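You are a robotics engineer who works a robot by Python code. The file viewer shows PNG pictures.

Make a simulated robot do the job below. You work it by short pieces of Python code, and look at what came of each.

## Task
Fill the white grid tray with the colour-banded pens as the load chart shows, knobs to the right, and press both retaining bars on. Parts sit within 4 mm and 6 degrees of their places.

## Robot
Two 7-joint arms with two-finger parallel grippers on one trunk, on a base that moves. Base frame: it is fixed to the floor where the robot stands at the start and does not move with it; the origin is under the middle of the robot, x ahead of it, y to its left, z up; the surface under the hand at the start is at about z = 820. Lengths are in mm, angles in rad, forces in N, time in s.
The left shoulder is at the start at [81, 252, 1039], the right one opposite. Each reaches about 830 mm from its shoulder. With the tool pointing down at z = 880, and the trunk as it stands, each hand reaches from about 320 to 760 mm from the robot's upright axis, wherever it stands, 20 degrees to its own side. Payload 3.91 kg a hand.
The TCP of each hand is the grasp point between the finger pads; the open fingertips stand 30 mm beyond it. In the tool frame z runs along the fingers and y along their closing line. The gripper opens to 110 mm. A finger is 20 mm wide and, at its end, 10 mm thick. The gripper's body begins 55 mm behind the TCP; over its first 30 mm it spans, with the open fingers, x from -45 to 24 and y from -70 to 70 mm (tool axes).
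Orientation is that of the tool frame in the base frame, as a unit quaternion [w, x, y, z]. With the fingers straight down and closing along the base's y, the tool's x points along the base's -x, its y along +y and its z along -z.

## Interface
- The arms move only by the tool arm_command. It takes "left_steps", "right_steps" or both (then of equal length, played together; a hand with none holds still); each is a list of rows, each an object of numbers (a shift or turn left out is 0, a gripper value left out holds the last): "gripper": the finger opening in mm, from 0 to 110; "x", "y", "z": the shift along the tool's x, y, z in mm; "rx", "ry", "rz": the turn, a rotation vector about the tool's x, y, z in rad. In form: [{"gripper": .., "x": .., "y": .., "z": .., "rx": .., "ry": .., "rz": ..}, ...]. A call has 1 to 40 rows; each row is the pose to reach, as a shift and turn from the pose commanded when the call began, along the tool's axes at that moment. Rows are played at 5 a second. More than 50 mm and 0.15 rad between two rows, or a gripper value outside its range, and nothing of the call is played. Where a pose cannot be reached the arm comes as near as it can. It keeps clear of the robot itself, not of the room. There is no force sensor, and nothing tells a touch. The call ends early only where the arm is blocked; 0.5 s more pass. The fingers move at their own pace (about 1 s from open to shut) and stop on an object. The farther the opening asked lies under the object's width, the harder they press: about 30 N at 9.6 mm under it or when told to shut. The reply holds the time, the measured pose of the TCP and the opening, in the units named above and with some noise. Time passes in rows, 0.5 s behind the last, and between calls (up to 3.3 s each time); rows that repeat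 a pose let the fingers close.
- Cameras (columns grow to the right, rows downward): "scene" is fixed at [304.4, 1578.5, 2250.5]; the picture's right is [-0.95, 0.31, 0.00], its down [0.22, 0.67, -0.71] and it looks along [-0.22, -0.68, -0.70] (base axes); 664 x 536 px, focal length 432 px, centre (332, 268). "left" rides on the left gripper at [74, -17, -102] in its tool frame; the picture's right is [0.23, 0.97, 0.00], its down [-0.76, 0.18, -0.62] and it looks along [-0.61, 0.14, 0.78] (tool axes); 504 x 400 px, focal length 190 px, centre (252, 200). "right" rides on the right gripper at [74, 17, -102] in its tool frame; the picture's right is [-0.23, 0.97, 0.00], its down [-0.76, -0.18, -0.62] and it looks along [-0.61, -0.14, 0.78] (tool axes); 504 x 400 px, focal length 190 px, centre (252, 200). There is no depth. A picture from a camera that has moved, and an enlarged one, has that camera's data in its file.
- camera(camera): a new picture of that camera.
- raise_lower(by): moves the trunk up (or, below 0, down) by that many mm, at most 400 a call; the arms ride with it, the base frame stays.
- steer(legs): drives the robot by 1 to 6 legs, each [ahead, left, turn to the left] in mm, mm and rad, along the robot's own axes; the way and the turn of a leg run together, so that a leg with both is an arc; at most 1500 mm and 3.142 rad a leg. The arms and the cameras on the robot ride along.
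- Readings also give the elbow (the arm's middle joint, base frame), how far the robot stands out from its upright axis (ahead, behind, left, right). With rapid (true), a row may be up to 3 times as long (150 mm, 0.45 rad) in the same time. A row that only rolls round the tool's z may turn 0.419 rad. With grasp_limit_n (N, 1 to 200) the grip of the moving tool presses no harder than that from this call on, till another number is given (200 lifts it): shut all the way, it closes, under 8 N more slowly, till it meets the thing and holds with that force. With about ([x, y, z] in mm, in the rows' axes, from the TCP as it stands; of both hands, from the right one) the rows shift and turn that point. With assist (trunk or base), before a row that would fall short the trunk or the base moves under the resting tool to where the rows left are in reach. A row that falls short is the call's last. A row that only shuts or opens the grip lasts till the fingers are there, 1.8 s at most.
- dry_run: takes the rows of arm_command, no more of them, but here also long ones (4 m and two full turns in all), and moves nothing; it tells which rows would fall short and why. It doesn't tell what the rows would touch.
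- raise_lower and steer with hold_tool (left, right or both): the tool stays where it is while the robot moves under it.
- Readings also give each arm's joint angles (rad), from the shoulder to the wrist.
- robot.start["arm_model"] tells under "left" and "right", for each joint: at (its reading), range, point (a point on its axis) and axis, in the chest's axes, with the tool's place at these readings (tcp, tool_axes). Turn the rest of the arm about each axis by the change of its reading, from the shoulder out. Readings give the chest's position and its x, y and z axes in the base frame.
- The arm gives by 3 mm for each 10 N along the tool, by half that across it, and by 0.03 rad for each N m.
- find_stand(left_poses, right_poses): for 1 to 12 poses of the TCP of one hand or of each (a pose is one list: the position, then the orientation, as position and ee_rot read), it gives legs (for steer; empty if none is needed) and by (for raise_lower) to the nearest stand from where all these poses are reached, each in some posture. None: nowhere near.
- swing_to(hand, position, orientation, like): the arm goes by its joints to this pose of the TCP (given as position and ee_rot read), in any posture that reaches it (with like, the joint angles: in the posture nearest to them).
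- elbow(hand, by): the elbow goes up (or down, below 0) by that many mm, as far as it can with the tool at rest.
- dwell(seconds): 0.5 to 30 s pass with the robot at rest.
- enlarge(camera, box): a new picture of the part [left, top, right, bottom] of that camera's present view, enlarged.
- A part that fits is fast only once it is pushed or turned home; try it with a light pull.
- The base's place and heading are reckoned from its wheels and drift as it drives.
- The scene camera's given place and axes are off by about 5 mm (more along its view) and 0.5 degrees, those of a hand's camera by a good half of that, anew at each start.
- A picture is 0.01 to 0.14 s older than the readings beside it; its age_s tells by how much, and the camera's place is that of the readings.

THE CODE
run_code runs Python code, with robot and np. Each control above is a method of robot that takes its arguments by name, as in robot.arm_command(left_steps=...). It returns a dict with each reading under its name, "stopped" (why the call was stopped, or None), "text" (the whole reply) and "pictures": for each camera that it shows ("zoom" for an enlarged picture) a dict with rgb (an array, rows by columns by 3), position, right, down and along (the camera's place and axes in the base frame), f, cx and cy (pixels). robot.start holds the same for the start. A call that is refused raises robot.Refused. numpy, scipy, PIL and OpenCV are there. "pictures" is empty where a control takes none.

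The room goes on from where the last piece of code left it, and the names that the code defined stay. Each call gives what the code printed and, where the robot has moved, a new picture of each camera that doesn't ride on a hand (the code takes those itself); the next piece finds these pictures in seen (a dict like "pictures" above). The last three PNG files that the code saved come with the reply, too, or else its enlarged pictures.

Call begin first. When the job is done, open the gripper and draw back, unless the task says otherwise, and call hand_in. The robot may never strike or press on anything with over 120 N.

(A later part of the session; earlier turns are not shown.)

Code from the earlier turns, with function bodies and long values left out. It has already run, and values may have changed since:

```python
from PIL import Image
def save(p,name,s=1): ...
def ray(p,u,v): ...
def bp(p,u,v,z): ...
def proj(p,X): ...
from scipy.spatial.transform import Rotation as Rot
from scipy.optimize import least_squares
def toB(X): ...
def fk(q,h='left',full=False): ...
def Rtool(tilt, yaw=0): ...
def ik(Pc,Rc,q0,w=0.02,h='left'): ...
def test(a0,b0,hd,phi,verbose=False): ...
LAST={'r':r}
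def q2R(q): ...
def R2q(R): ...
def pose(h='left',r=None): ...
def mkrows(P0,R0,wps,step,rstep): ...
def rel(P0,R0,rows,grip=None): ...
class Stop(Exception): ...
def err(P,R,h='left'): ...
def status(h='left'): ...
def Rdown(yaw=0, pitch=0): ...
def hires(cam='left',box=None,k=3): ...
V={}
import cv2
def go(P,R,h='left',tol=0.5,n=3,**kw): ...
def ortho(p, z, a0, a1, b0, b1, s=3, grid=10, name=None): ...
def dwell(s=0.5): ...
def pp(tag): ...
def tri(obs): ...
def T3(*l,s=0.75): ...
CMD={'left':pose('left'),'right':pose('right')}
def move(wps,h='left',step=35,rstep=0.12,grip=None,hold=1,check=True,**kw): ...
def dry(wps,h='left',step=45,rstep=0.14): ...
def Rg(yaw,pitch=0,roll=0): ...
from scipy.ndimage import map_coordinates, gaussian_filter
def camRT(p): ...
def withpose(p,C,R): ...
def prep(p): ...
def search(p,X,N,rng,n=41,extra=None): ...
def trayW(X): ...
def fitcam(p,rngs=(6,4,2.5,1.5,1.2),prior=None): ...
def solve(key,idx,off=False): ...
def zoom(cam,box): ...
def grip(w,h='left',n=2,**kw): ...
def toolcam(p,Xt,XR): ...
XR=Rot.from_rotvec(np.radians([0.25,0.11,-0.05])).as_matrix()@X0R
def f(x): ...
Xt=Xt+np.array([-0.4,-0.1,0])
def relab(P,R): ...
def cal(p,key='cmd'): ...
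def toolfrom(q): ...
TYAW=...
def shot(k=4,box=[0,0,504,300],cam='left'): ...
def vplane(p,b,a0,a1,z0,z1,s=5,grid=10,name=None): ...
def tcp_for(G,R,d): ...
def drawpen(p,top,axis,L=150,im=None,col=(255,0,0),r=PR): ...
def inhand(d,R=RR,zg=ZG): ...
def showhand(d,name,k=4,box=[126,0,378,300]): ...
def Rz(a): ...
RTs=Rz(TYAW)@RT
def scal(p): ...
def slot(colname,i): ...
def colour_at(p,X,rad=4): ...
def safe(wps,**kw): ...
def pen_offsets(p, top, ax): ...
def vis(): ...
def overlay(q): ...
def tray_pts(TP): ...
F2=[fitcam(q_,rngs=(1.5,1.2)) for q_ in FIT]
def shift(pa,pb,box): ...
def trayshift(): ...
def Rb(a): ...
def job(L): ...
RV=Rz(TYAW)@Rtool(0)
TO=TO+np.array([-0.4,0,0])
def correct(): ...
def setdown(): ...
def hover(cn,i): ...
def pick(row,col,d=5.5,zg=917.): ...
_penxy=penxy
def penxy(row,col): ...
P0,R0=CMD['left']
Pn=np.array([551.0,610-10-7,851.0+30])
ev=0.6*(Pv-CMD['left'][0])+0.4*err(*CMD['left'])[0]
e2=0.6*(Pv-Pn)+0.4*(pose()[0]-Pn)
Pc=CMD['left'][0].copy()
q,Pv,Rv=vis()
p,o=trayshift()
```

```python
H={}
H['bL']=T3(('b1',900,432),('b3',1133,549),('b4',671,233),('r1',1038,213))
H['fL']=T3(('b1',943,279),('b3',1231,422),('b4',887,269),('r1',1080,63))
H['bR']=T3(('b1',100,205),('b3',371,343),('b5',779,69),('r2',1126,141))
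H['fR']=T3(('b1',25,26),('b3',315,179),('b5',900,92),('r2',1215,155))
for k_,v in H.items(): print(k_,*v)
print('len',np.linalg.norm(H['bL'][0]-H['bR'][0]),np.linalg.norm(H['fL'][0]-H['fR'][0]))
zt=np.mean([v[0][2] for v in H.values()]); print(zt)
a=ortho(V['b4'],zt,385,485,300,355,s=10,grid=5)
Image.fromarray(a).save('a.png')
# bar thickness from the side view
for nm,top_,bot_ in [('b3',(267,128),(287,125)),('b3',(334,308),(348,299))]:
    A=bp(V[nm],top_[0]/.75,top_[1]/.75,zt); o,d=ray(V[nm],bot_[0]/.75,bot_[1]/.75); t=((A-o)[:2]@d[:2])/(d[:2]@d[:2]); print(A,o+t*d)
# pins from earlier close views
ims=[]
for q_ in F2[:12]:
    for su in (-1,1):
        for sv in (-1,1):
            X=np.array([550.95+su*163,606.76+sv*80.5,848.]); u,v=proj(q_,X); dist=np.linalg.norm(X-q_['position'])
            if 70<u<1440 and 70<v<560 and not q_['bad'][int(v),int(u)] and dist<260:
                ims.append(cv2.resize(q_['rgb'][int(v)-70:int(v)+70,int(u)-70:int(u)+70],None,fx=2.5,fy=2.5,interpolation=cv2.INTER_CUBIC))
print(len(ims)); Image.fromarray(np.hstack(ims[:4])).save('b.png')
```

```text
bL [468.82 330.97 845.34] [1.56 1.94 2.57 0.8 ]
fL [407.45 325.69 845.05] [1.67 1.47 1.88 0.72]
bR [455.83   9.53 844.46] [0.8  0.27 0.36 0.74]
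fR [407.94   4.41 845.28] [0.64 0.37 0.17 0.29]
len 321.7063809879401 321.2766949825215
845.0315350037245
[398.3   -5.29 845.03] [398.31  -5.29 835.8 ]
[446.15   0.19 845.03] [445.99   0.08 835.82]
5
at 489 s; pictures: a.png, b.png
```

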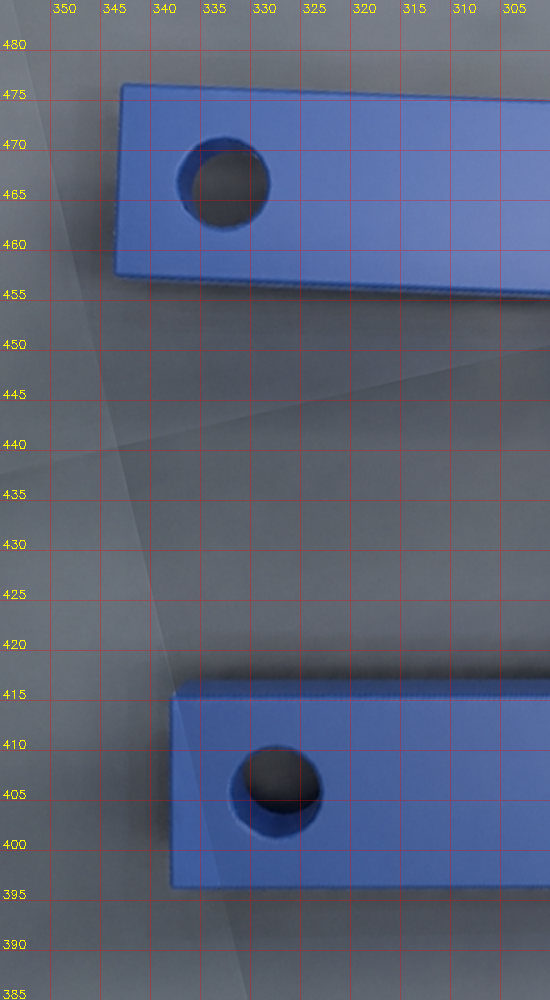

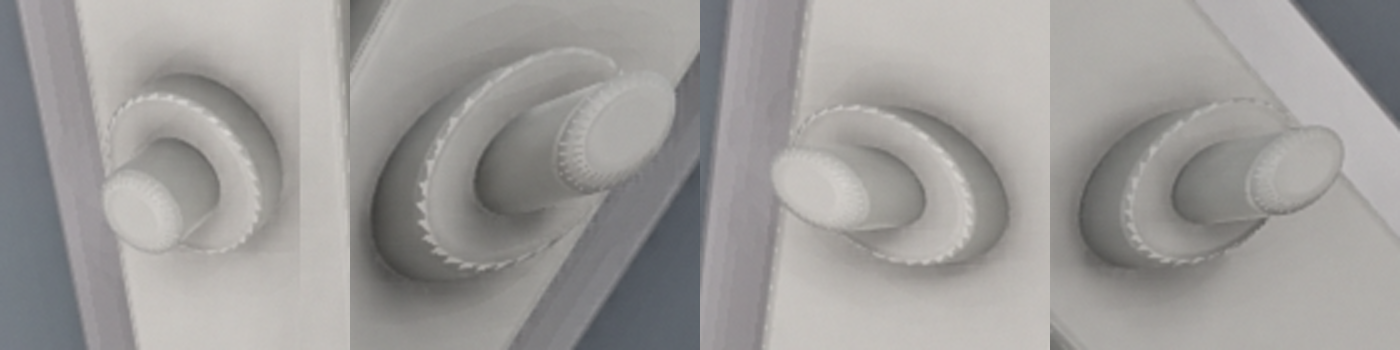

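```python
TO0=np.array([550.95,606.76,838.41]); rows=[]
for su,sv in ((1,1),(1,-1),(-1,1),(-1,-1)):
    X=TO0+Rz(TYAW)@np.array([su*163,sv*80.5,20.]); row=[]
    for j,q_ in enumerate(F2):
        u,v=proj(q_,X); dist=np.linalg.norm(X-q_['position']); Hh,Ww=q_['bad'].shape
        if 20<u<Ww-20 and 20<v<Hh-20 and not q_['bad'][int(v),int(u)] and dist<330:
            im=ortho(q_,X[2],X[0]-10,X[0]+10,X[1]-10,X[1]+10,s=12,grid=0).copy()
            im=np.clip((im.astype(float)-im.mean())*2.2+140,0,255).astype(np.uint8)
            cv2.circle(im,(120,120),48,(255,0,0),1); cv2.circle(im,(120,120),1,(255,0,0),-1); cv2.putText(im,'%d: %d,%d'%(j,su,sv),(3,14),0,0.5,(255,255,0),1); row.append(im)
    row=(row+[np.zeros((240,240,3),np.uint8)]*6)[:6]; rows.append(np.hstack(row))
Image.fromarray(np.vstack(rows)).save('a.png')
```

```text
at 489 s; pictures: a.png
```

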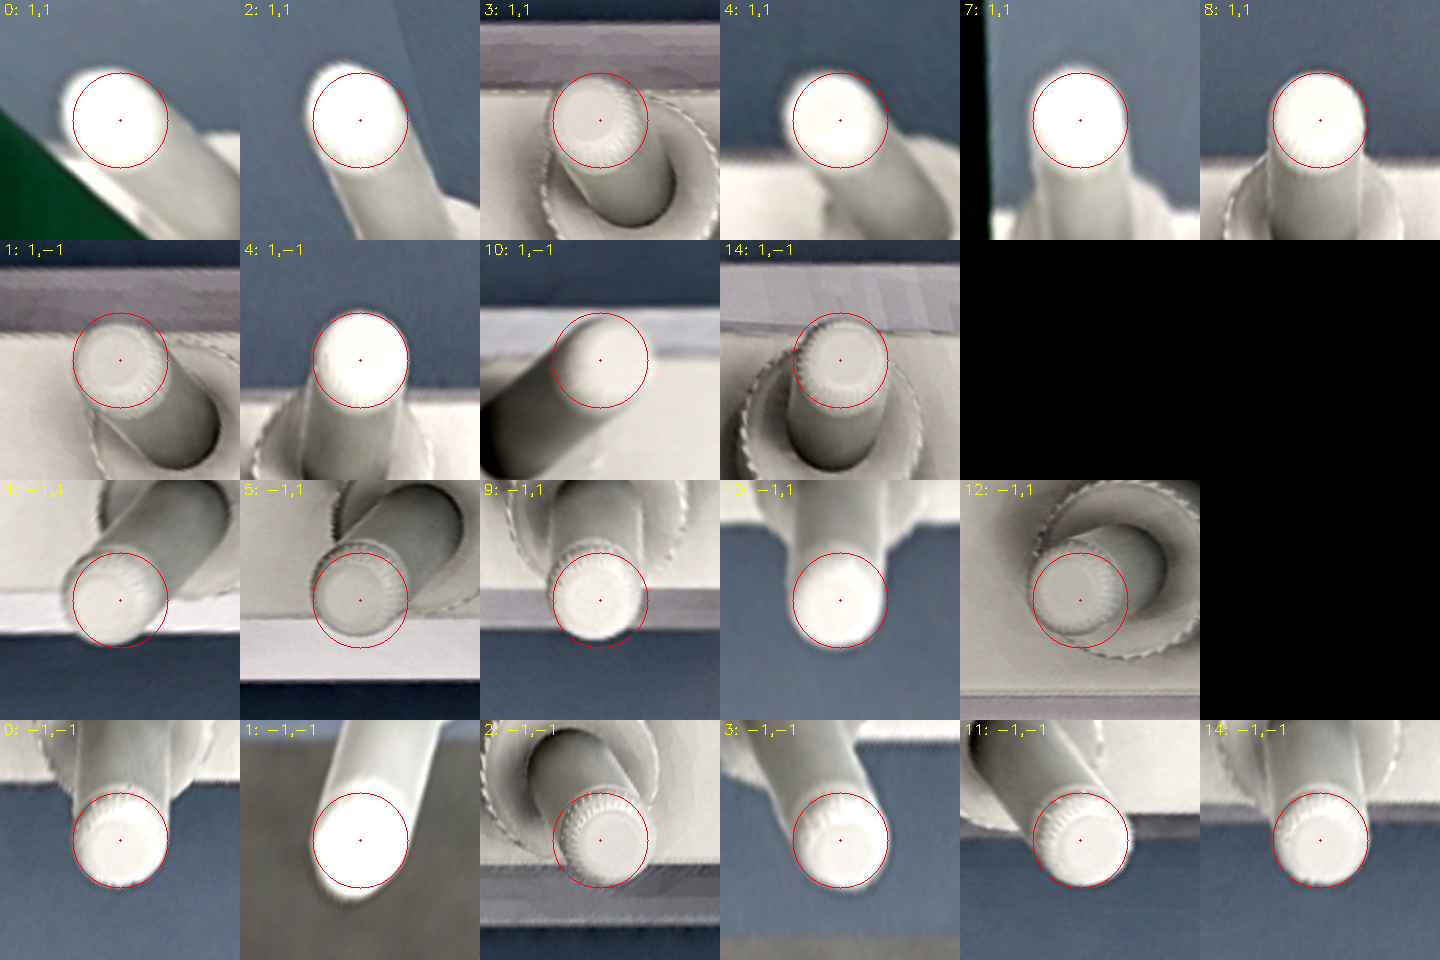

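```python
HO={'b':{'b1':((900,432),(100,205)),'b3':((1133,549),(371,343))},'f':{'b1':((943,279),(25,26)),'b3':((1231,422),(315,179))}}
for bar in HO:
    for nm,(l,r_) in HO[bar].items():
        p=V[nm]; A=bp(p,l[0]/.75,l[1]/.75,845); B=bp(p,r_[0]/.75,r_[1]/.75,845); s=325.6/np.linalg.norm(A-B); c=p['position']
        A=c+(A-c)*s;B=c+(B-c)*s; print(bar,nm,(A+B)/2,np.degrees(np.arctan2(-(A-B)[0],(A-B)[1])),'reading-cmd',p['tool'][0]-p['cmd'][0])
w=[(np.array([470,230,960.]),Rg(np.pi/4,0)),(np.array([463,170,960.]),Rg(-np.pi/2,0))]
print(dry(w)); print(safe(w,hold=2,grip=45)); status()
```

```text
b b1 [462.82 168.13 840.98] -2.348128796912839 reading-cmd [-0.43  2.05 -1.7 ]
b b3 [464.88 171.05 842.33] -2.726405471514797 reading-cmd [-1.75  1.69 -0.3 ]
f b1 [407.15 162.57 841.07] 0.17632953559796494 reading-cmd [-0.43  2.05 -1.7 ]
f b3 [409.37 165.59 841.97] -0.1502623112535387 reading-cmd [-1.75  1.69 -0.3 ]
every row is in reach
(array([-0.9 , -0.21, -0.5 ]), array([ 0.25, -0.04,  0.04]))
t 494.8 left P [462.1  169.79 959.5 ] grip 45.0 q [2.34, 0.216, -1.881, 1.939, 1.789, -1.248, 0.08] elbow [ 458.61  462.51 1240.3 ] chest [ 117.72  171.36 1155.9 ]
at 495 s; pictures: scene
```

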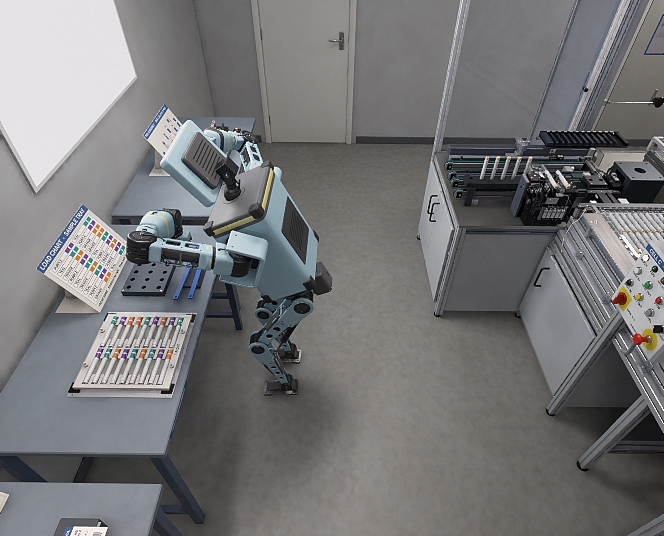

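```python
BW,BT,BL=20.0,10.0,325.6
def blueness(p):
    if 'blue' not in p:
        rgb=np.asarray(p['rgb']).astype(np.float32); p['blue']=gaussian_filter((rgb[...,2]-rgb[...,0])/(rgb.sum(2)/3+10),0.7)
    return p['blue']
def barfit(p,P,R,ts,free=(0,1,2),show=None,rngs=(4,2,1.2)):
    # P: centre of the bar's top face; R columns: along, across, up. free: 0 lateral, 1 height, 2 yaw, 3 pitch
    B=blueness(p); c=np.array(p['position']); Hh,Ww=B.shape
    def model(x):
        Rn=R@Rot.from_rotvec([0,x[3]/100,x[2]/100]).as_matrix(); Pn=P+R@np.array([0,x[0],x[1]]); X=[];N=[]
        for s in (-1,1):
            dz=-BT if ((c-Pn)@Rn[:,1])*s>BW/2 else 0
            for t in ts: X.append(Pn+Rn@np.array([t,s*BW/2,dz])); N.append(s*Rn[:,1])
        return np.array(X),np.array(N),Pn,Rn
    x=np.zeros(4); free=list(free)
    for rg in rngs:
        X,N,_,_=model(x); t=np.linspace(-rg,rg,41); uv=proj(p,X[:,None]+N[:,None]*t[None,:,None])-0.5
        g=map_coordinates(B,[uv[...,1],uv[...,0]],order=1,mode='nearest'); mid=(g[:,:4].mean(1)+g[:,-4:].mean(1))/2
        ok=(g[:,:4].mean(1)-g[:,-4:].mean(1)>0.25)&(uv[...,1].min(1)>1)&(uv[...,1].max(1)<Hh-2)
        tt=t[(-np.gradient(g,axis=1)).argmax(1)]; uv0=proj(p,X+N*tt[:,None]); nn=proj(p,X+N)-proj(p,X); al=proj(p,X+R[:,0])-proj(p,X); n2=np.c_[-al[:,1],al[:,0]]; n2/=np.linalg.norm(n2,axis=1)[:,None]; sc_=np.abs((nn*n2).sum(1))
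        def f(y):
            xx=x.copy(); xx[free]=y; return (((proj(p,model(xx)[0])-uv0)*n2).sum(1)/sc_)[ok]
        s=least_squares(f,x[free],loss='cauchy',f_scale=0.2); x[free]=s.x
    X,N,Pn,Rn=model(x)
    if show:
        im=np.array(p['rgb']).copy()
        for (u,v),o in zip(proj(p,X),ok): cv2.circle(im,(int(u),int(v)),1,(255,255,0) if o else (255,0,0),-1)
        Image.fromarray(im).save(show)
    return Pn,Rn,x,ok.sum(),np.median(np.abs(s.fun))
def barR(yaw): return Rz(yaw+np.pi/2)
BP=np.array([462.5,171.3,841.7]); byaw=np.radians(-2.5)
RG=Rg(-np.pi/2+byaw,0)
print(safe([(BP+[0,0,30+12],RG,20)],hold=3))
p=shot(3,[0,0,504,266]); p_=p
Pn,Rn,x,n,res=barfit(p,BP,barR(byaw),np.arange(-20,85,3.),show='a.png'); print(Pn,x,np.degrees(x[2]/100),n,res)
```

```text
(array([-0.72, -1.82,  0.8 ]), array([ 0.09, -0.07,  0.06]))
[464.12 171.23 838.92] [-1.62 -2.78  0.47  0.  ] 0.26933516401581215 70 0.09560873591288689
at 496 s; pictures: scene, a.png
```

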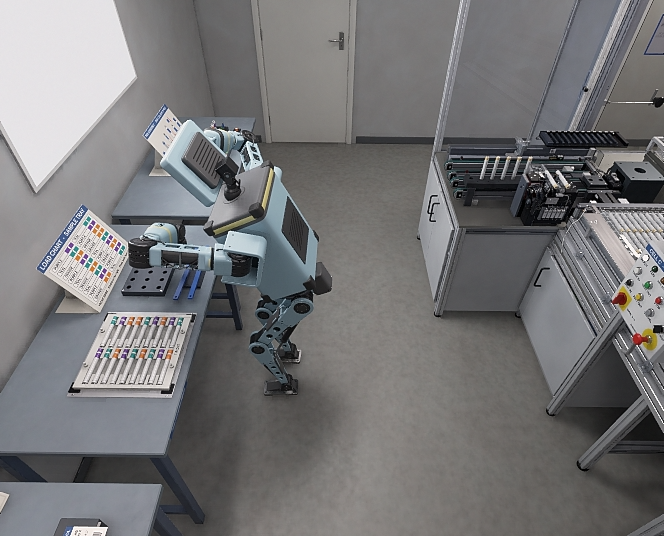

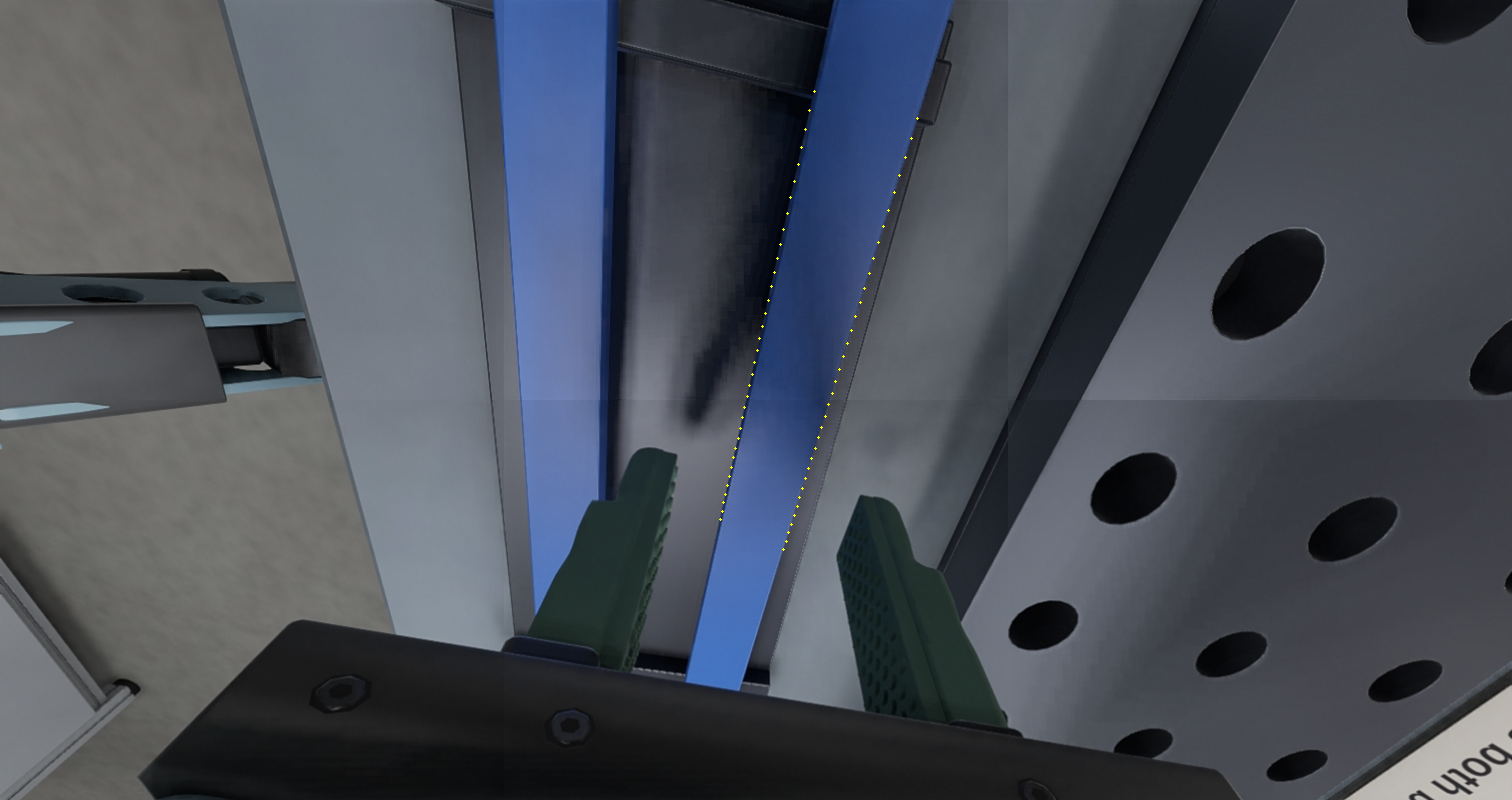

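```python
def holes(p,z=850):
    out=[]
    for row in range(3):
        for col in range(6):
            c=np.r_[_penxy(row,col),z]; uv=proj(p,c+np.array([[14,0,0],[-14,0,0],[0,14,0],[0,-14,0]])); Hh,Ww=p['rgb'].shape[:2]
            if uv.min()<0 or uv[:,0].max()>Ww or uv[:,1].max()>Hh: continue
            im=ortho(p,z,c[0]-16,c[0]+16,c[1]-16,c[1]+16,s=5,grid=0).mean(2); lo=np.median(im[65:95,65:95]); hi=np.median(np.r_[im[:8].ravel(),im[-8:].ravel()])
            m=(im<(lo+hi)/2).astype(np.uint8); n,lab,st,cen=cv2.connectedComponentsWithStats(m); l=lab[80,80]
            if l==0 or not 280<st[l,4]/25<380: continue
            out.append((c[0],c[1],c[0]+16-(cen[l][1]+0.5)/5,c[1]+16-(cen[l][0]+0.5)/5))
    return np.array(out)
def rackerr(p):
    h=holes(p); c=p['position']; m0=h[:,:2].mean(0); m1=h[:,2:].mean(0); A=h[:,:2]-m0; B=h[:,2:]-m1
    s=(A*B).sum()/(B*B).sum(); ang=np.arctan2((B[:,0]*A[:,1]-B[:,1]*A[:,0]).sum(),(A*B).sum())
    v=(c[:2]-m1)*s; v=np.array([[np.cos(ang),-np.sin(ang)],[np.sin(ang),np.cos(ang)]])@v
    return len(h),np.r_[m0+v-c[:2],(c[2]-850)*(s-1)],np.degrees(ang)
for nm in ('b1','b2','b3','b5'):
    try: print(nm,rackerr(V[nm]))
    except Exception as e: print(nm,e)
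print('now',rackerr(p_),holes(p_))
Pn,Rn,x,n,res=barfit(p_,BP,barR(byaw),np.arange(-20,85,3.),free=(0,2)); print(Pn,np.degrees(x[2]/100),res)
```

```text
b1 (9, array([-1.14,  2.16,  0.47]), np.float64(-0.08520711712478382))
b2 (10, array([-3.12,  1.86,  1.49]), np.float64(-0.04473817100503447))
b3 (5, array([-1.64, -0.22, -2.04]), np.float64(0.4766419518811671))
b5 (8, array([ 2.55,  3.6 , -1.55]), np.float64(-0.943104090139728))
now (7, array([-1.09, -1.94,  1.13]), np.float64(-0.15250548577168554)) [[555.6  238.   555.74 240.1 ]
 [555.6  190.   555.91 192.71]
 [555.6  142.   556.09 145.3 ]
 [621.5  190.   621.1  192.76]
 [621.5  142.   621.31 145.31]
 [687.4  142.   686.72 145.32]
 [687.4   94.   687.05  97.73]]
[463.68 171.25 841.7 ] 0.3626051152496265 0.19529059878167648
at 496 s; pictures: none, as the robot has not moved
```

```python
byaw=np.radians(-2.2); RG=Rg(-np.pi/2+byaw,0); Pg=np.array([463.7,172.3,862.9])
print(safe([(Pg+[0,0,12],RG,6),(Pg,RG,4)],hold=3))
p=shot(3,[0,0,504,266]); re=rackerr(p); print(re); print(barfit(p,BP,barR(byaw),np.arange(-20,85,3.),free=(0,2))[::2])
print(grip(0,n=2,grasp_limit_n=50))
p=shot(3,[0,0,504,266]); re=rackerr(p); print(re,err(*CMD['left']))
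print(safe([(Pg+[0,0,10],RG,4),(Pg+[0,0,70],RG,15)],hold=3)); status()
p=shot(3,[0,0,504,266]); ph=withpose(p,Xt,XR)
RH=np.array([[1.,0,0],[0,-1,0],[0,0,-1]])
for fr in ((0,2),(0,1,2),(0,1,2,3)):
    o=barfit(ph,np.array([0,0,22.5]),RH,np.r_[np.arange(15,85,2.),np.arange(-32,-12,2.)],free=fr,show='a.png'); print(o[0],np.degrees(o[2][2:]/100),o[3],o[4])
save(zoom('scene',[130,220,240,330]),'z.png',1.5)
```

```text
(array([ 1.6 , -0.45,  1.7 ]), array([ 0.09, -0.07, -0.24]))
(6, array([ 1.6 , -0.76,  0.83]), np.float64(-0.3971187408327763))
(array([461.47, 171.34, 841.7 ]), array([1.04, 0.  , 0.59, 0.  ]), np.float64(0.15083340361116065))
19.1
(6, array([ 1.18, -0.85,  0.94]), np.float64(-0.0880869981007482)) (array([ 1.51, -0.48,  1.8 ]), array([ 0.09, -0.07,  0.01]))
(array([-1.24,  1.96, -1.1 ]), array([ 0.09, -0.07,  0.01]))
t 501.1 left P [462.46 174.26 931.8 ] grip 19.1 q [2.278, 0.216, -1.93, 1.941, 1.717, -1.204, 0.054] elbow [ 460.93  464.05 1231.1 ] chest [ 115.15  172.07 1161.4 ]
[ 0.   -0.21 22.5 ] [-0.4  0. ] 80 0.15690404005126027
[ 0.    0.9  27.53] [-0.34  0.  ] 80 0.05447199608415247
[ 0.    0.96 27.73] [-0.24 -0.42] 80 0.04828591121475914
at 501 s; pictures: scene, a.png, z.png
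```

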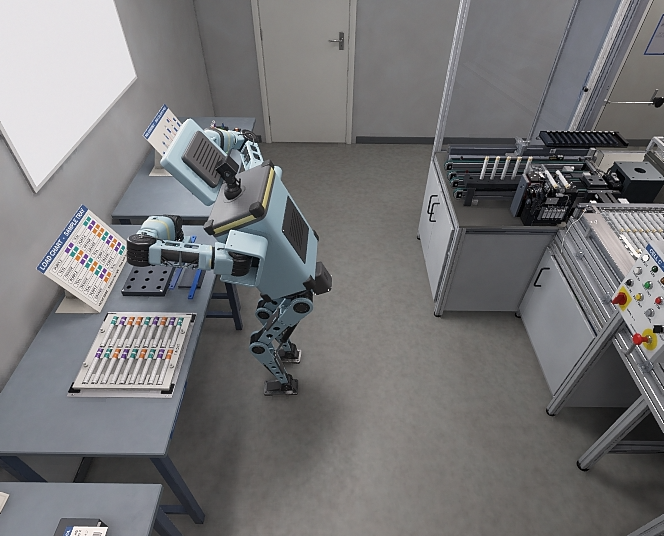

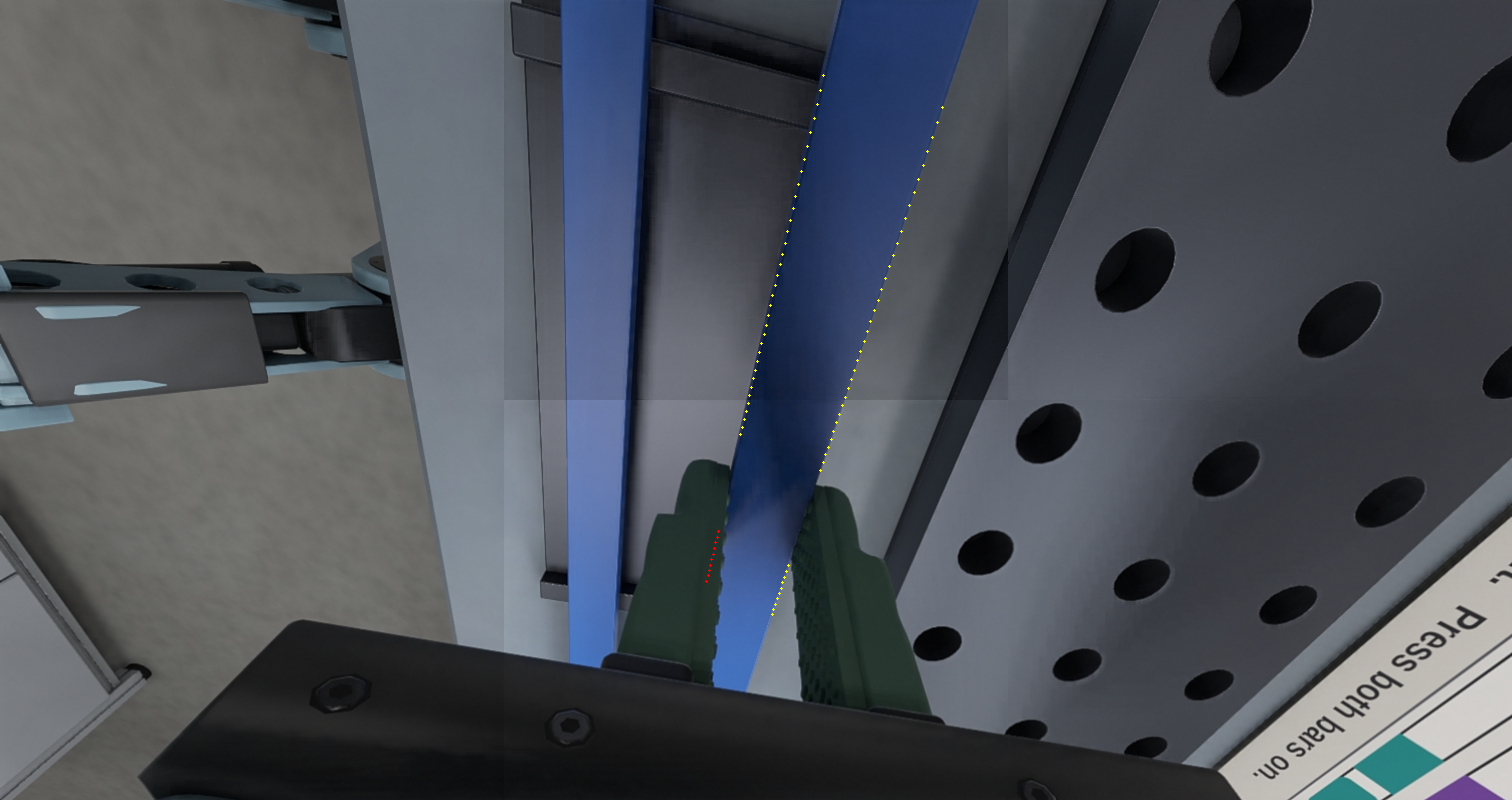

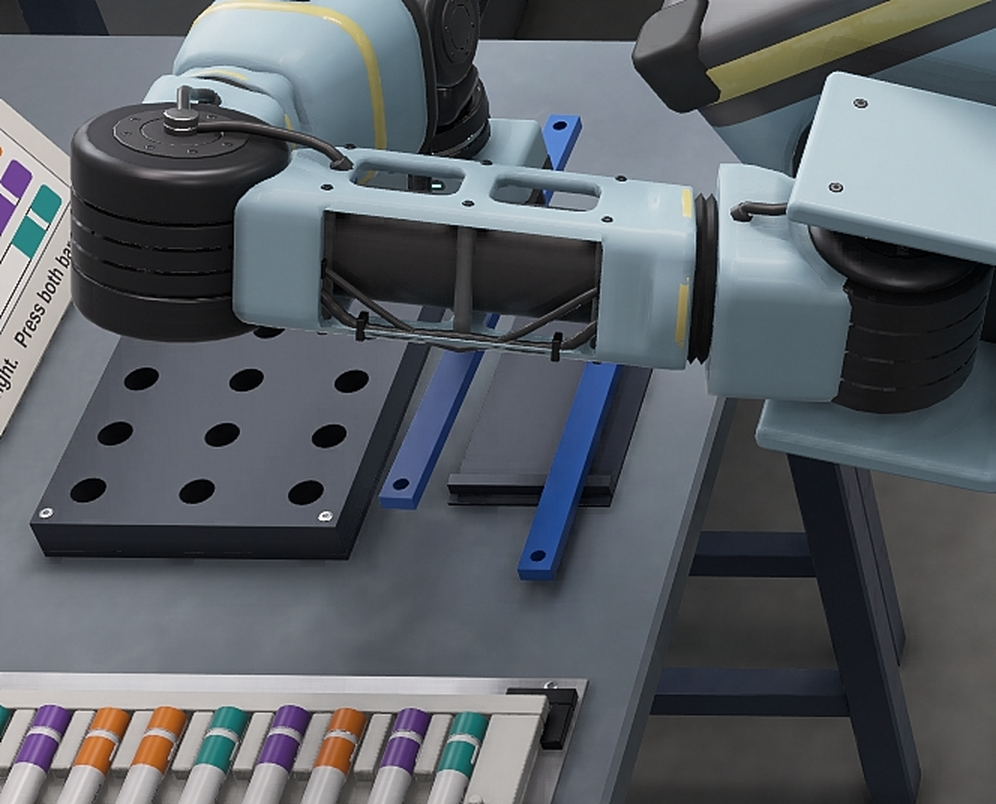

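```python
BOX={'L':[80,322,191,411],'R':[98,290,209,379]}
REF={k_:scal(zoom('scene',b)) for k_,b in BOX.items()}
TO[0]=549.8
def pin(cn,su,z=859.3): 
    X=trayW(np.array([su*162.8,80.6*(1 if cn=='L' else -1),0.])); X[2]=z; return X
def crop(p,X,half=30,k=6,marks=()):
    u,v=proj(p,X); M=np.array([[k,0,(half-u+0.5)*k-0.5],[0,k,(half-v+0.5)*k-0.5]])
    im=cv2.warpAffine(np.asarray(p['rgb']),M,(2*half*k,2*half*k),flags=cv2.INTER_CUBIC)
    for C,rad,col in marks:
        for an in np.linspace(0,2*np.pi,28,endpoint=False):
            w=(proj(p,C+rad*np.array([np.cos(an),np.sin(an),0]))-[u,v]+half)*k; cv2.circle(im,(int(w[0]),int(w[1])),1,col,-1)
    return im
ims=[]
for cn in 'LR':
    for su in (1,-1):
        ims.append(crop(REF[cn],pin(cn,su,852),marks=[(pin(cn,su,858),4,(255,0,0)),(pin(cn,su,846.4),8,(0,0,255))]))
Image.fromarray(np.hstack(ims)).save('a.png')
RP=Rg(TYAW,0); ZH=23.5
Ph=np.r_[((pin('L',1)+pin('L',-1))/2)[:2],859.3+14+BT+ZH]
w=[(np.array([500,230,960.]),RG),(np.array([560,480,960.]),Rg(-0.3,0)),(np.r_[Ph[:2],950],RP),(Ph,RP,10)]
print(safe(w,step=25,rstep=0.08,hold=3)); status()
save(zoom('scene',[60,270,220,410]),'z.png',1.5)
p=shot(3,[0,0,504,266]); q=fitcam(p,rngs=(3,2,1.5,1.2),prior=0.15); Pv,Rv=toolfrom(q); print(Pv-Ph,np.degrees(Rot.from_matrix(Rv@RP.T).as_rotvec()),q['fit'][1].sum()); Image.fromarray(overlay(q)).save('b.png')
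```

```text
(array([ 0.76, -0.57, -0.8 ]), array([ 0.23,  0.04, -0.01]))
t 508.6 left P [550.39 686.49 906.  ] grip 19.1 q [2.271, 1.304, -2.065, 1.583, 1.635, -1.33, 0.271] elbow [ 255.17  737.88 1165.7 ] chest [ 116.73  172.71 1160.9 ]
[ 0.74 -0.62 -2.96] [-0.16  0.28 -0.01] 110
at 509 s; pictures: scene, a.png, z.png, b.png
```

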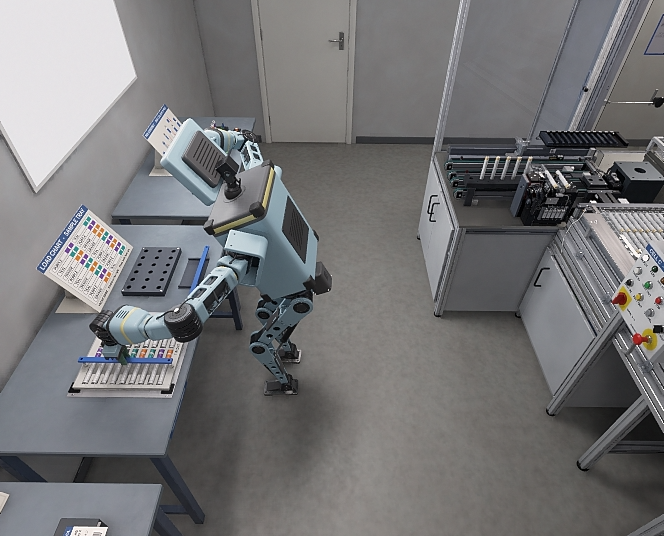

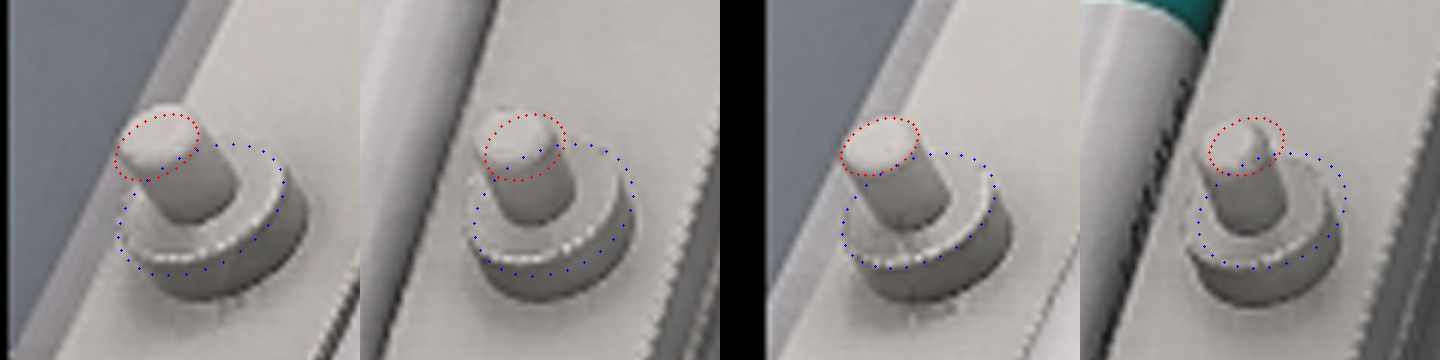

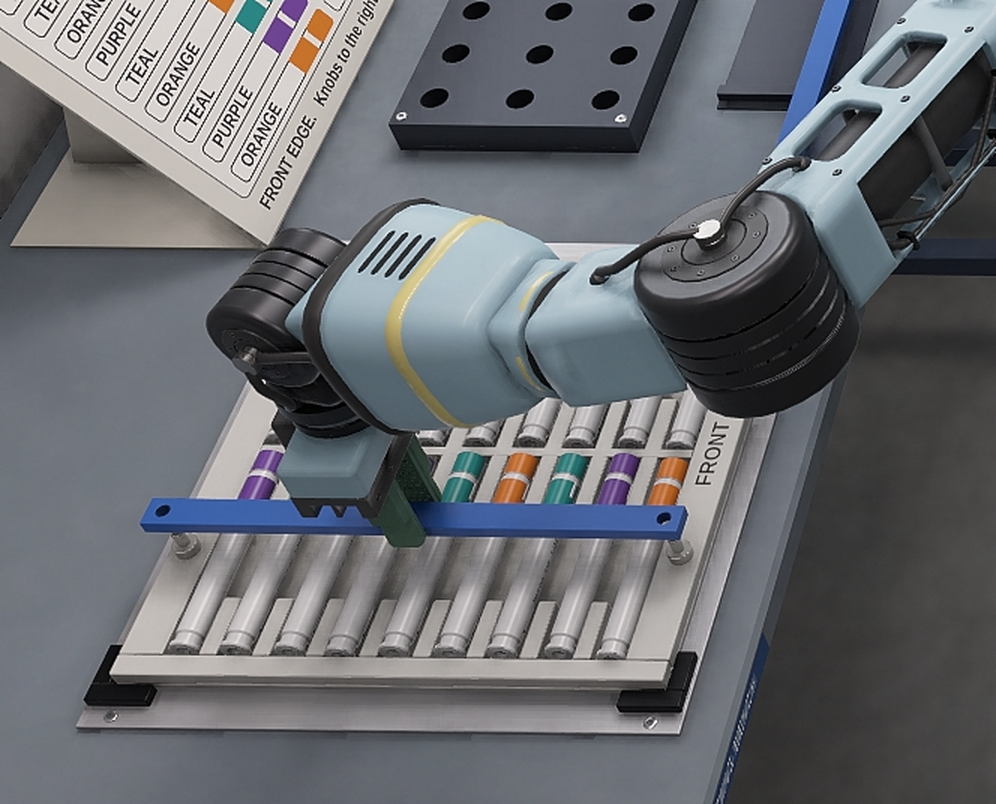

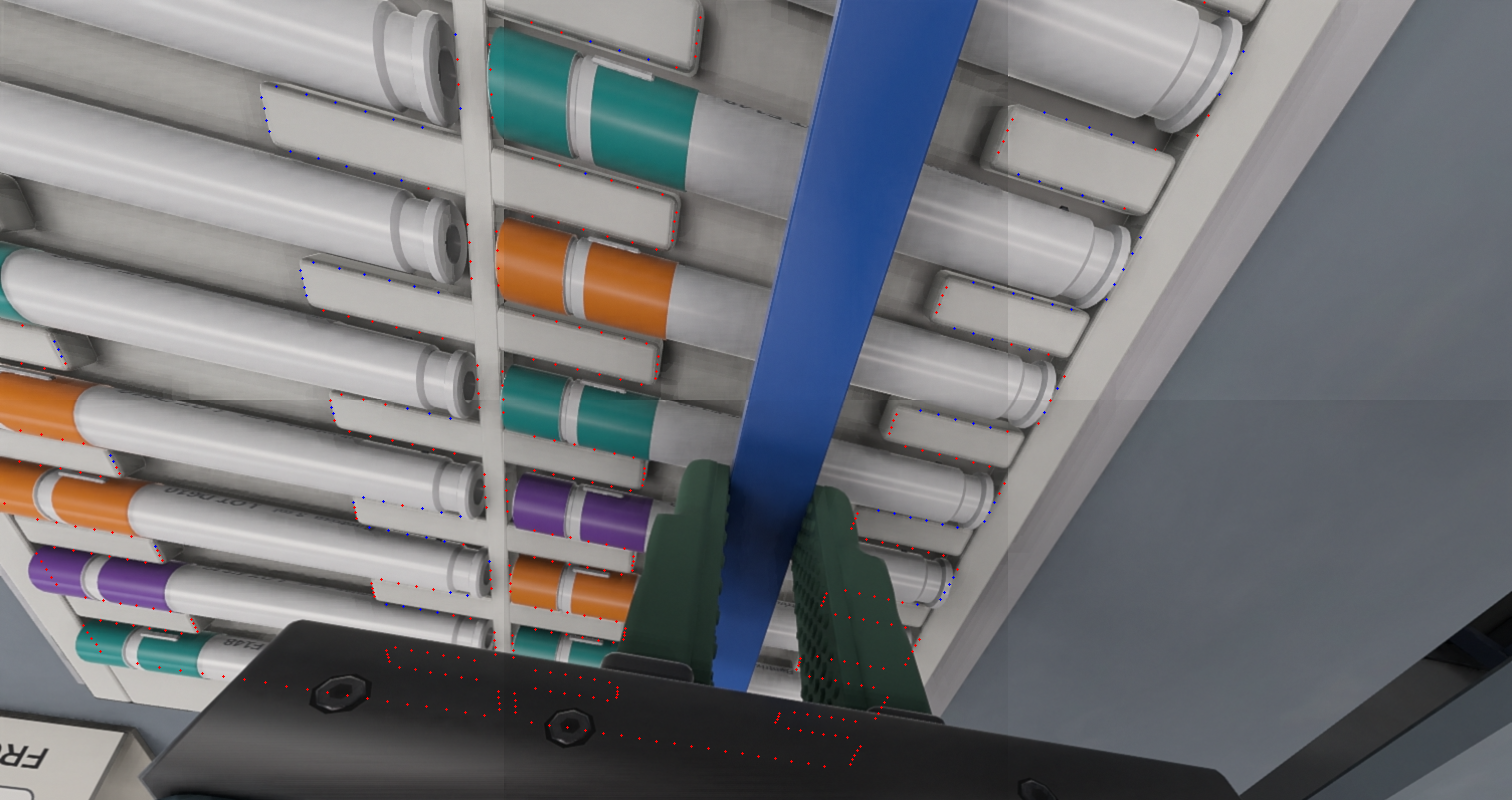

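```python
CMD['right']=pose('right'); status('right')
def RtoolR(tilt):
    z=np.array([0,np.sin(tilt),-np.cos(tilt)]); y=np.array([1.,0,0]); return np.stack([np.cross(y,z),y,z],1)
RHOME=CMD['right']
RVIEW=(np.array([540,300,955.]),RtoolR(np.radians(80)))
wR=[(np.array([540,-20,1080.]),Rg(-0.8,0)),(np.array([560,150,1030.]),RtoolR(np.radians(45))),RVIEW]
d=dry(wR,'right'); print(d)
if d=='every row is in reach':
    print(move(wR,'right',hold=3)); status('right'); status('left'); print(err(*CMD['left']))
    p=hires('right',[0,0,504,266],3); save(p,'a.png')
```

```text
t 508.6 right P [ 379.94 -157.38 1121.3 ] grip 109.8 q [2.26, 1.325, -1.227, 2.34, -1.098, 1.932, -2.035] elbow [ 228.75 -398.65 1187.6 ] chest [ 116.73  172.71 1160.9 ]
every row is in reach
(array([ 1.28, -1.41, -1.1 ]), array([0.1 , 0.12, 0.39]))
t 513.9 right P [541.28 298.59 953.9 ] grip 109.8 q [1.365, 0.312, -1.215, 1.644, -1.262, 0.522, -0.927] elbow [ 396.07 -157.85  960.  ] chest [ 116.87  171.07 1156.9 ]
t 513.9 left P [550.39 686.49 906.2 ] grip 19.1 q [2.32, 1.304, -2.103, 1.588, 1.644, -1.33, 0.272] elbow [ 255.17  737.88 1165.7 ] chest [ 116.87  171.07 1156.9 ]
(array([ 0.76, -0.57, -0.6 ]), array([ 0.23,  0.04, -0.01]))
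at 514 s; pictures: scene, a.png
```

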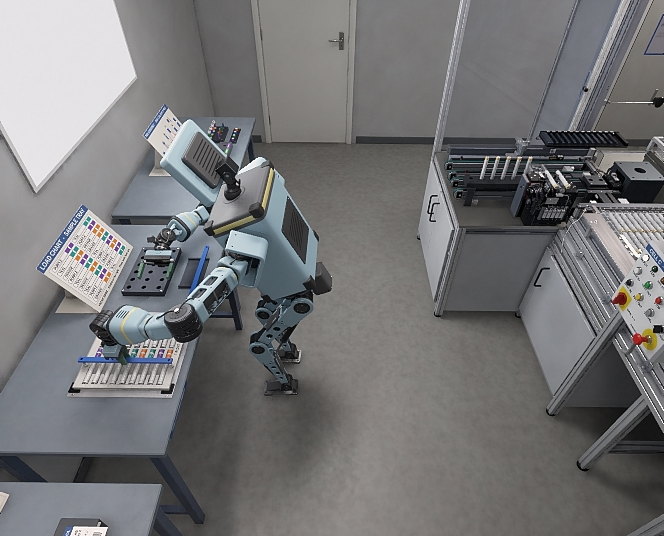

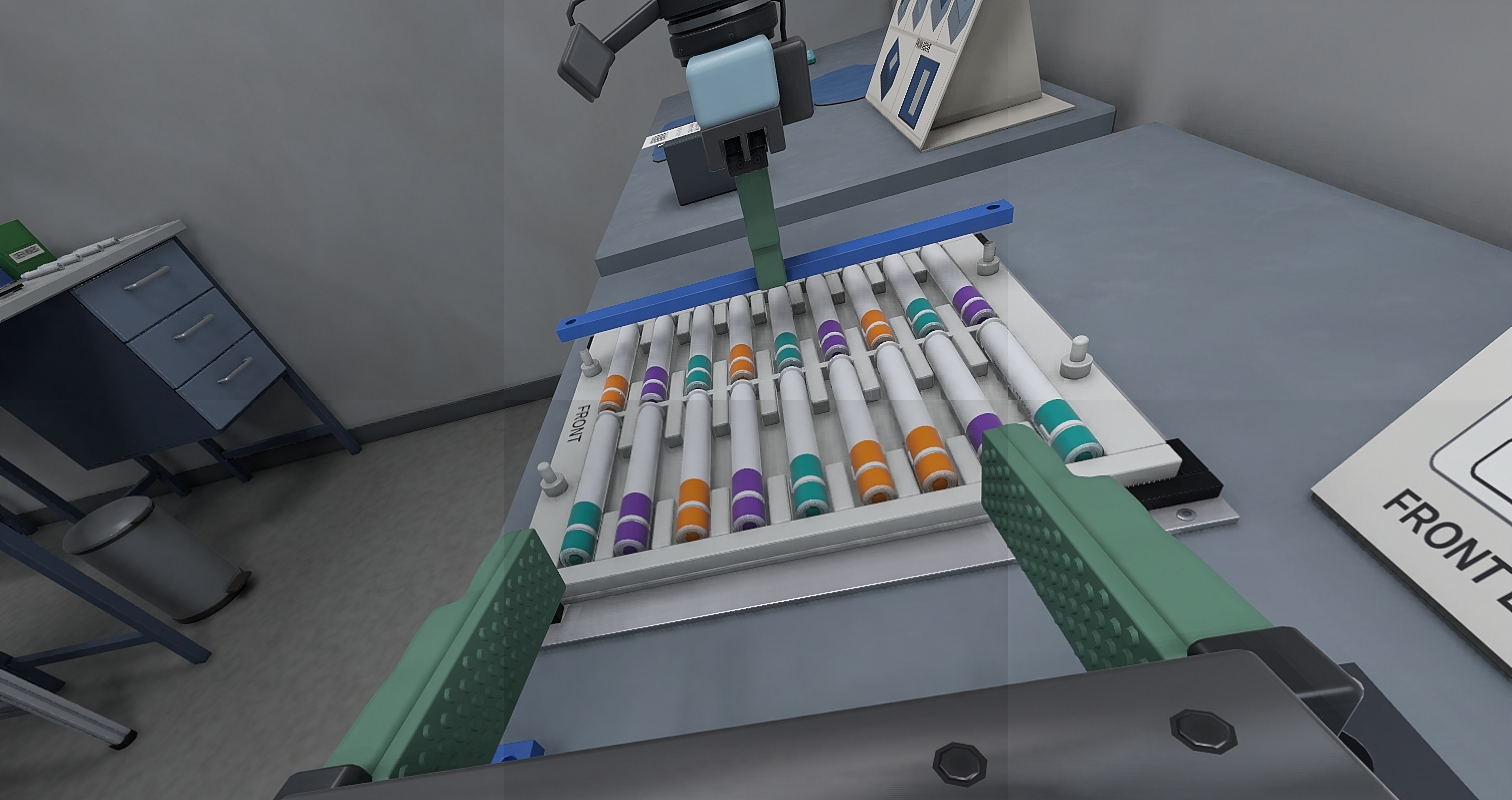

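```python
def zoomat(cam,X,base=None):
    if cam=='scene':
        return None
    p0=robot.camera(camera=cam)['pictures'][cam]; p0={**p0,**{k_:toB(p0[k_]) for k_ in ('position','right','down','along')}}
    u,v=proj(p0,X); u=int(np.clip(round(u),42,462)); v=int(np.clip(round(v),33,366))
    return zoom(cam,[u-42,v-33,u+42,v+34])
def views(cn):
    s=scal(zoom('scene',BOX[cn])); return {su:(s,zoomat('right',pin(cn,su,865))) for su in (1,-1)}
def cropinfo(p,X,half,k):
    u,v=proj(p,X); return crop(p,X,half,k),(lambda x,y:(u-half+x/k,v-half+y/k))
VW=views('L'); MAPS={}; rows=[]
for su in (1,-1):
    row=[]
    for j,(half,k) in enumerate(((45,6),(90,3))):
        im,mp=cropinfo(VW[su][j],pin('L',su,864),half,k); MAPS[su,j]=mp; row.append(im)
    rows.append(np.hstack(row))
Image.fromarray(np.vstack(rows)).save('a.png')
```

```text
at 514 s; pictures: a.png
```

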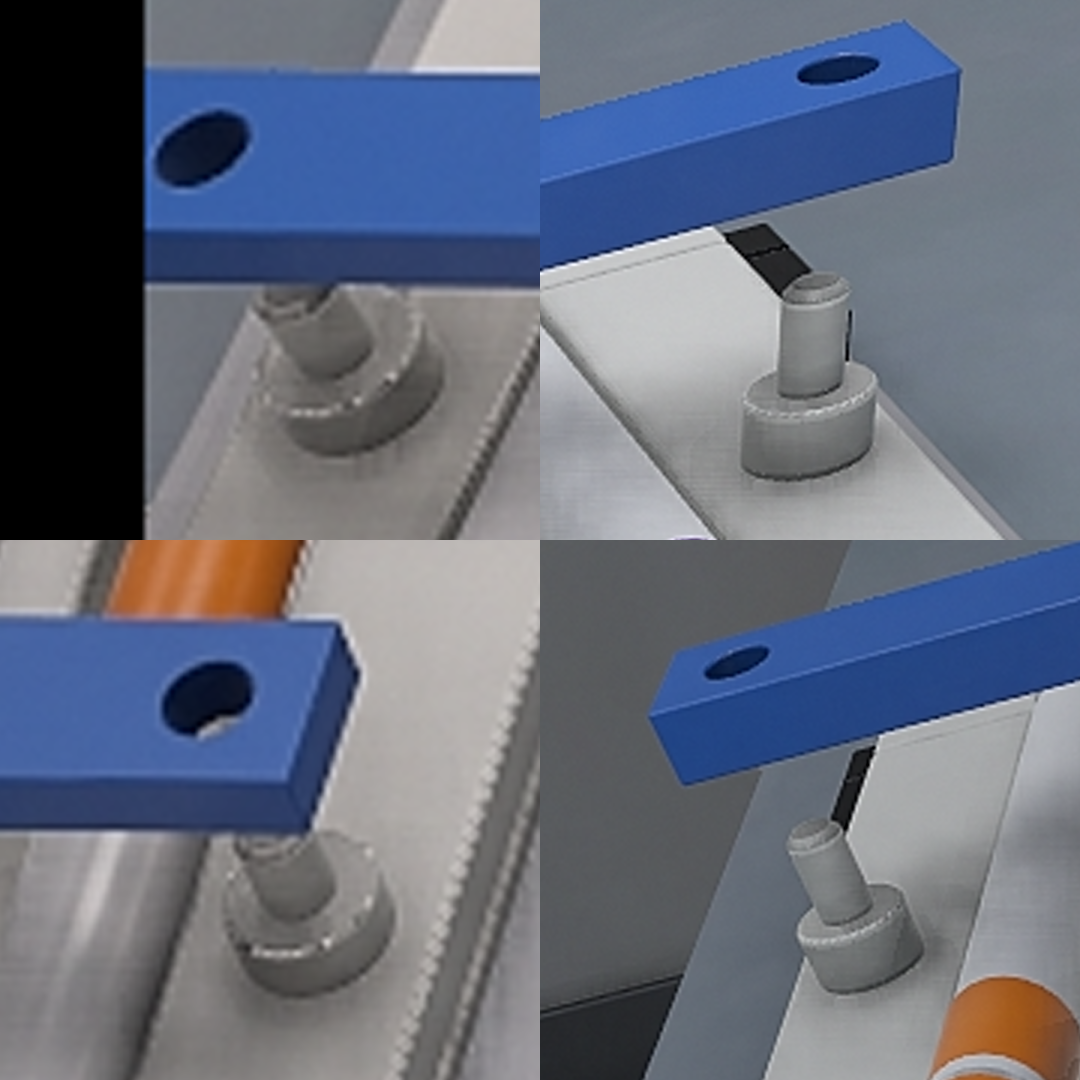

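```python
PINS={}
for (cn,su),(x,y) in {('L',1):(158,131),('L',-1):(158,131),('R',1):(160,141),('R',-1):(156,143)}.items():
    u,v=proj(REF[cn],pin(cn,su,852)); PINS[cn,su]=ray(REF[cn],u-30+x/6,v-30+y/6)
def tri2(r1,r2):
    A=np.zeros((3,3));b=np.zeros(3)
    for o,d in (r1,r2): M=np.eye(3)-np.outer(d,d); A+=M; b+=M@o
    X=np.linalg.solve(A,b); n=np.cross(r1[1],r2[1]); return X,(r2[0]-r1[0])@n/np.linalg.norm(n)
man={1:((202,148),(298,69),(277,285)),-1:((207,160),(197,122),(274,290))}
for su,(hs,hr,pr) in man.items():
    Xh,mh=tri2(ray(VW[su][0],*MAPS[su,0](*hs)),ray(VW[su][1],*MAPS[su,1](*hr)))
    Xp,mp=tri2(PINS['L',su],ray(VW[su][1],*MAPS[su,1](*pr)))
    print(su,Xh,Xp,'hole-pin',Xh-Xp,mh,mp)
```

```text
1 [712.7  686.1  885.22] [712.28 687.13 861.48] hole-pin [ 0.42 -1.03 23.73] 2.4895979237136294 2.4381354693325927
-1 [386.96 686.96 884.85] [386.36 686.78 861.36] hole-pin [ 0.59  0.18 23.49] -1.5261926330339477 -0.5366700034303947
at 514 s; pictures: none, as the robot has not moved
```

```python
BOX['L']=[76,322,187,411]
def holecentre(p,X):
    k=4; half=int(np.ceil(14*p['f']/((X-p['position'])@p['along']))); im,mp=cropinfo(p,X,half,k); f=gaussian_filter(im.astype(np.float32),(1,1,0))
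    blue=(f[...,2]-f[...,0]); lvl=np.percentile(blue,85); m=(blue<0.56*lvl).astype(np.uint8)
    n,lab,st,cen=cv2.connectedComponentsWithStats(m); S_=im.shape[0]; best=None
    for l in range(1,n):
        x,y,w,h,a=st[l]
        if x==0 or y==0 or x+w==S_ or y+h==S_ or a<0.006*S_*S_: continue
        dd=np.linalg.norm(cen[l]-S_/2)
        if best is None or dd<best[0]: best=(dd,l)
    if best is None: return None,im
    c=cen[best[1]]+0.5; im=im.copy(); cv2.circle(im,(int(c[0]),int(c[1])),2,(255,0,0),-1)
    return mp(*c),im
def orig(p,uv): return (np.array(uv)-[p['cx'],p['cy']])/p['f']
PINR={('L',su):(VW[su][1],MAPS[su,1](*man[su][2])) for su in (1,-1)}
def pinright(cn,su,p):
    p0,uv0=PINR[cn,su]; sh=np.array([p['cx']-p0['cx'],p['cy']-p0['cy']]); s=p0['f']/((pin(cn,su)-p0['position'])@p0['along'])
    c=np.array(uv0)+(proj(p0,pin(cn,su,840))-proj(p0,pin(cn,su))); w,h=int(12*s),int(5*s); x,y=int(c[0]),int(c[1])
    T_=np.asarray(p0['rgb']).mean(2).astype(np.float32)[y-h:y+h,x-w:x+w]; I=np.asarray(p['rgb']).mean(2).astype(np.float32)
    x1,y1=int(round(x+sh[0])),int(round(y+sh[1])); m=14; Rm=cv2.matchTemplate(I[y1-h-m:y1+h+m,x1-w-m:x1+w+m],T_,cv2.TM_CCOEFF_NORMED)
    j,i=np.unravel_index(Rm.argmax(),Rm.shape); j=np.clip(j,1,2*m-1); i=np.clip(i,1,2*m-1)
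    dx=0.5*(Rm[j,i-1]-Rm[j,i+1])/(Rm[j,i-1]-2*Rm[j,i]+Rm[j,i+1]); dy=0.5*(Rm[j-1,i]-Rm[j+1,i])/(Rm[j-1,i]-2*Rm[j,i]+Rm[j+1,i])
    return np.array(uv0)+[x1-x+i-m+dx,y1-y+j-m+dy],Rm.max()
def measure(cn,hgt,name='a.png'):
    VW=views(cn); out={}; rows=[]
    for su in (1,-1):
        s,p=VW[su]; uvp,cc=pinright(cn,su,p); Xp,mp=tri2(PINS[cn,su],ray(p,*uvp))
        us,im1=holecentre(s,Xp+[0,0,hgt]); ur,im2=holecentre(p,Xp+[0,0,hgt])
        if us is not None and ur is not None:
            Xh,mh=tri2(ray(s,*us),ray(p,*ur)); out[su]=Xh-Xp; print(cn,su,'hole-pin',Xh-Xp,'miss %.2f'%(mh-mp),'cc %.2f'%cc)
        else: print(cn,su,'hole not found',us,ur)
        rows.append(np.hstack([crop(s,Xp+[0,0,hgt/2-6],40,5),cv2.resize(crop(p,Xp+[0,0,hgt/2-6],int(67*490/np.linalg.norm(Xp-p['position'])),3),(400,400)),cv2.resize(im1,(400,400)),cv2.resize(im2,(400,400))]))
    Image.fromarray(np.vstack(rows)).save(name); return out
def barcorr(o,hgt,gain=1.0,step=3):
    P0,R0=CMD['left']; m=(o[1]+o[-1])/2; d=o[1]-o[-1]
    R=Rz(-gain*d[1]/BL)@Rb(gain*d[2]/BL)@R0
    return safe([(P0+[-gain*m[0],-gain*m[1],hgt-m[2]],R,step)],hold=3)
o={1:np.array([0.42,-1.03,23.73]),-1:np.array([0.59,0.18,23.49])}
print(barcorr(o,13)); o=measure('L',13)
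```

```text
(array([ 0.26, -1.76, -0.49]), array([ 0.23, -0.  , -0.23]))
L 1 hole-pin [-1.14 -0.45 13.22] miss -0.19 cc 0.91
L -1 hole-pin [-1.74  0.27 12.95] miss -2.34 cc 0.89
at 515 s; pictures: scene, a.png
```

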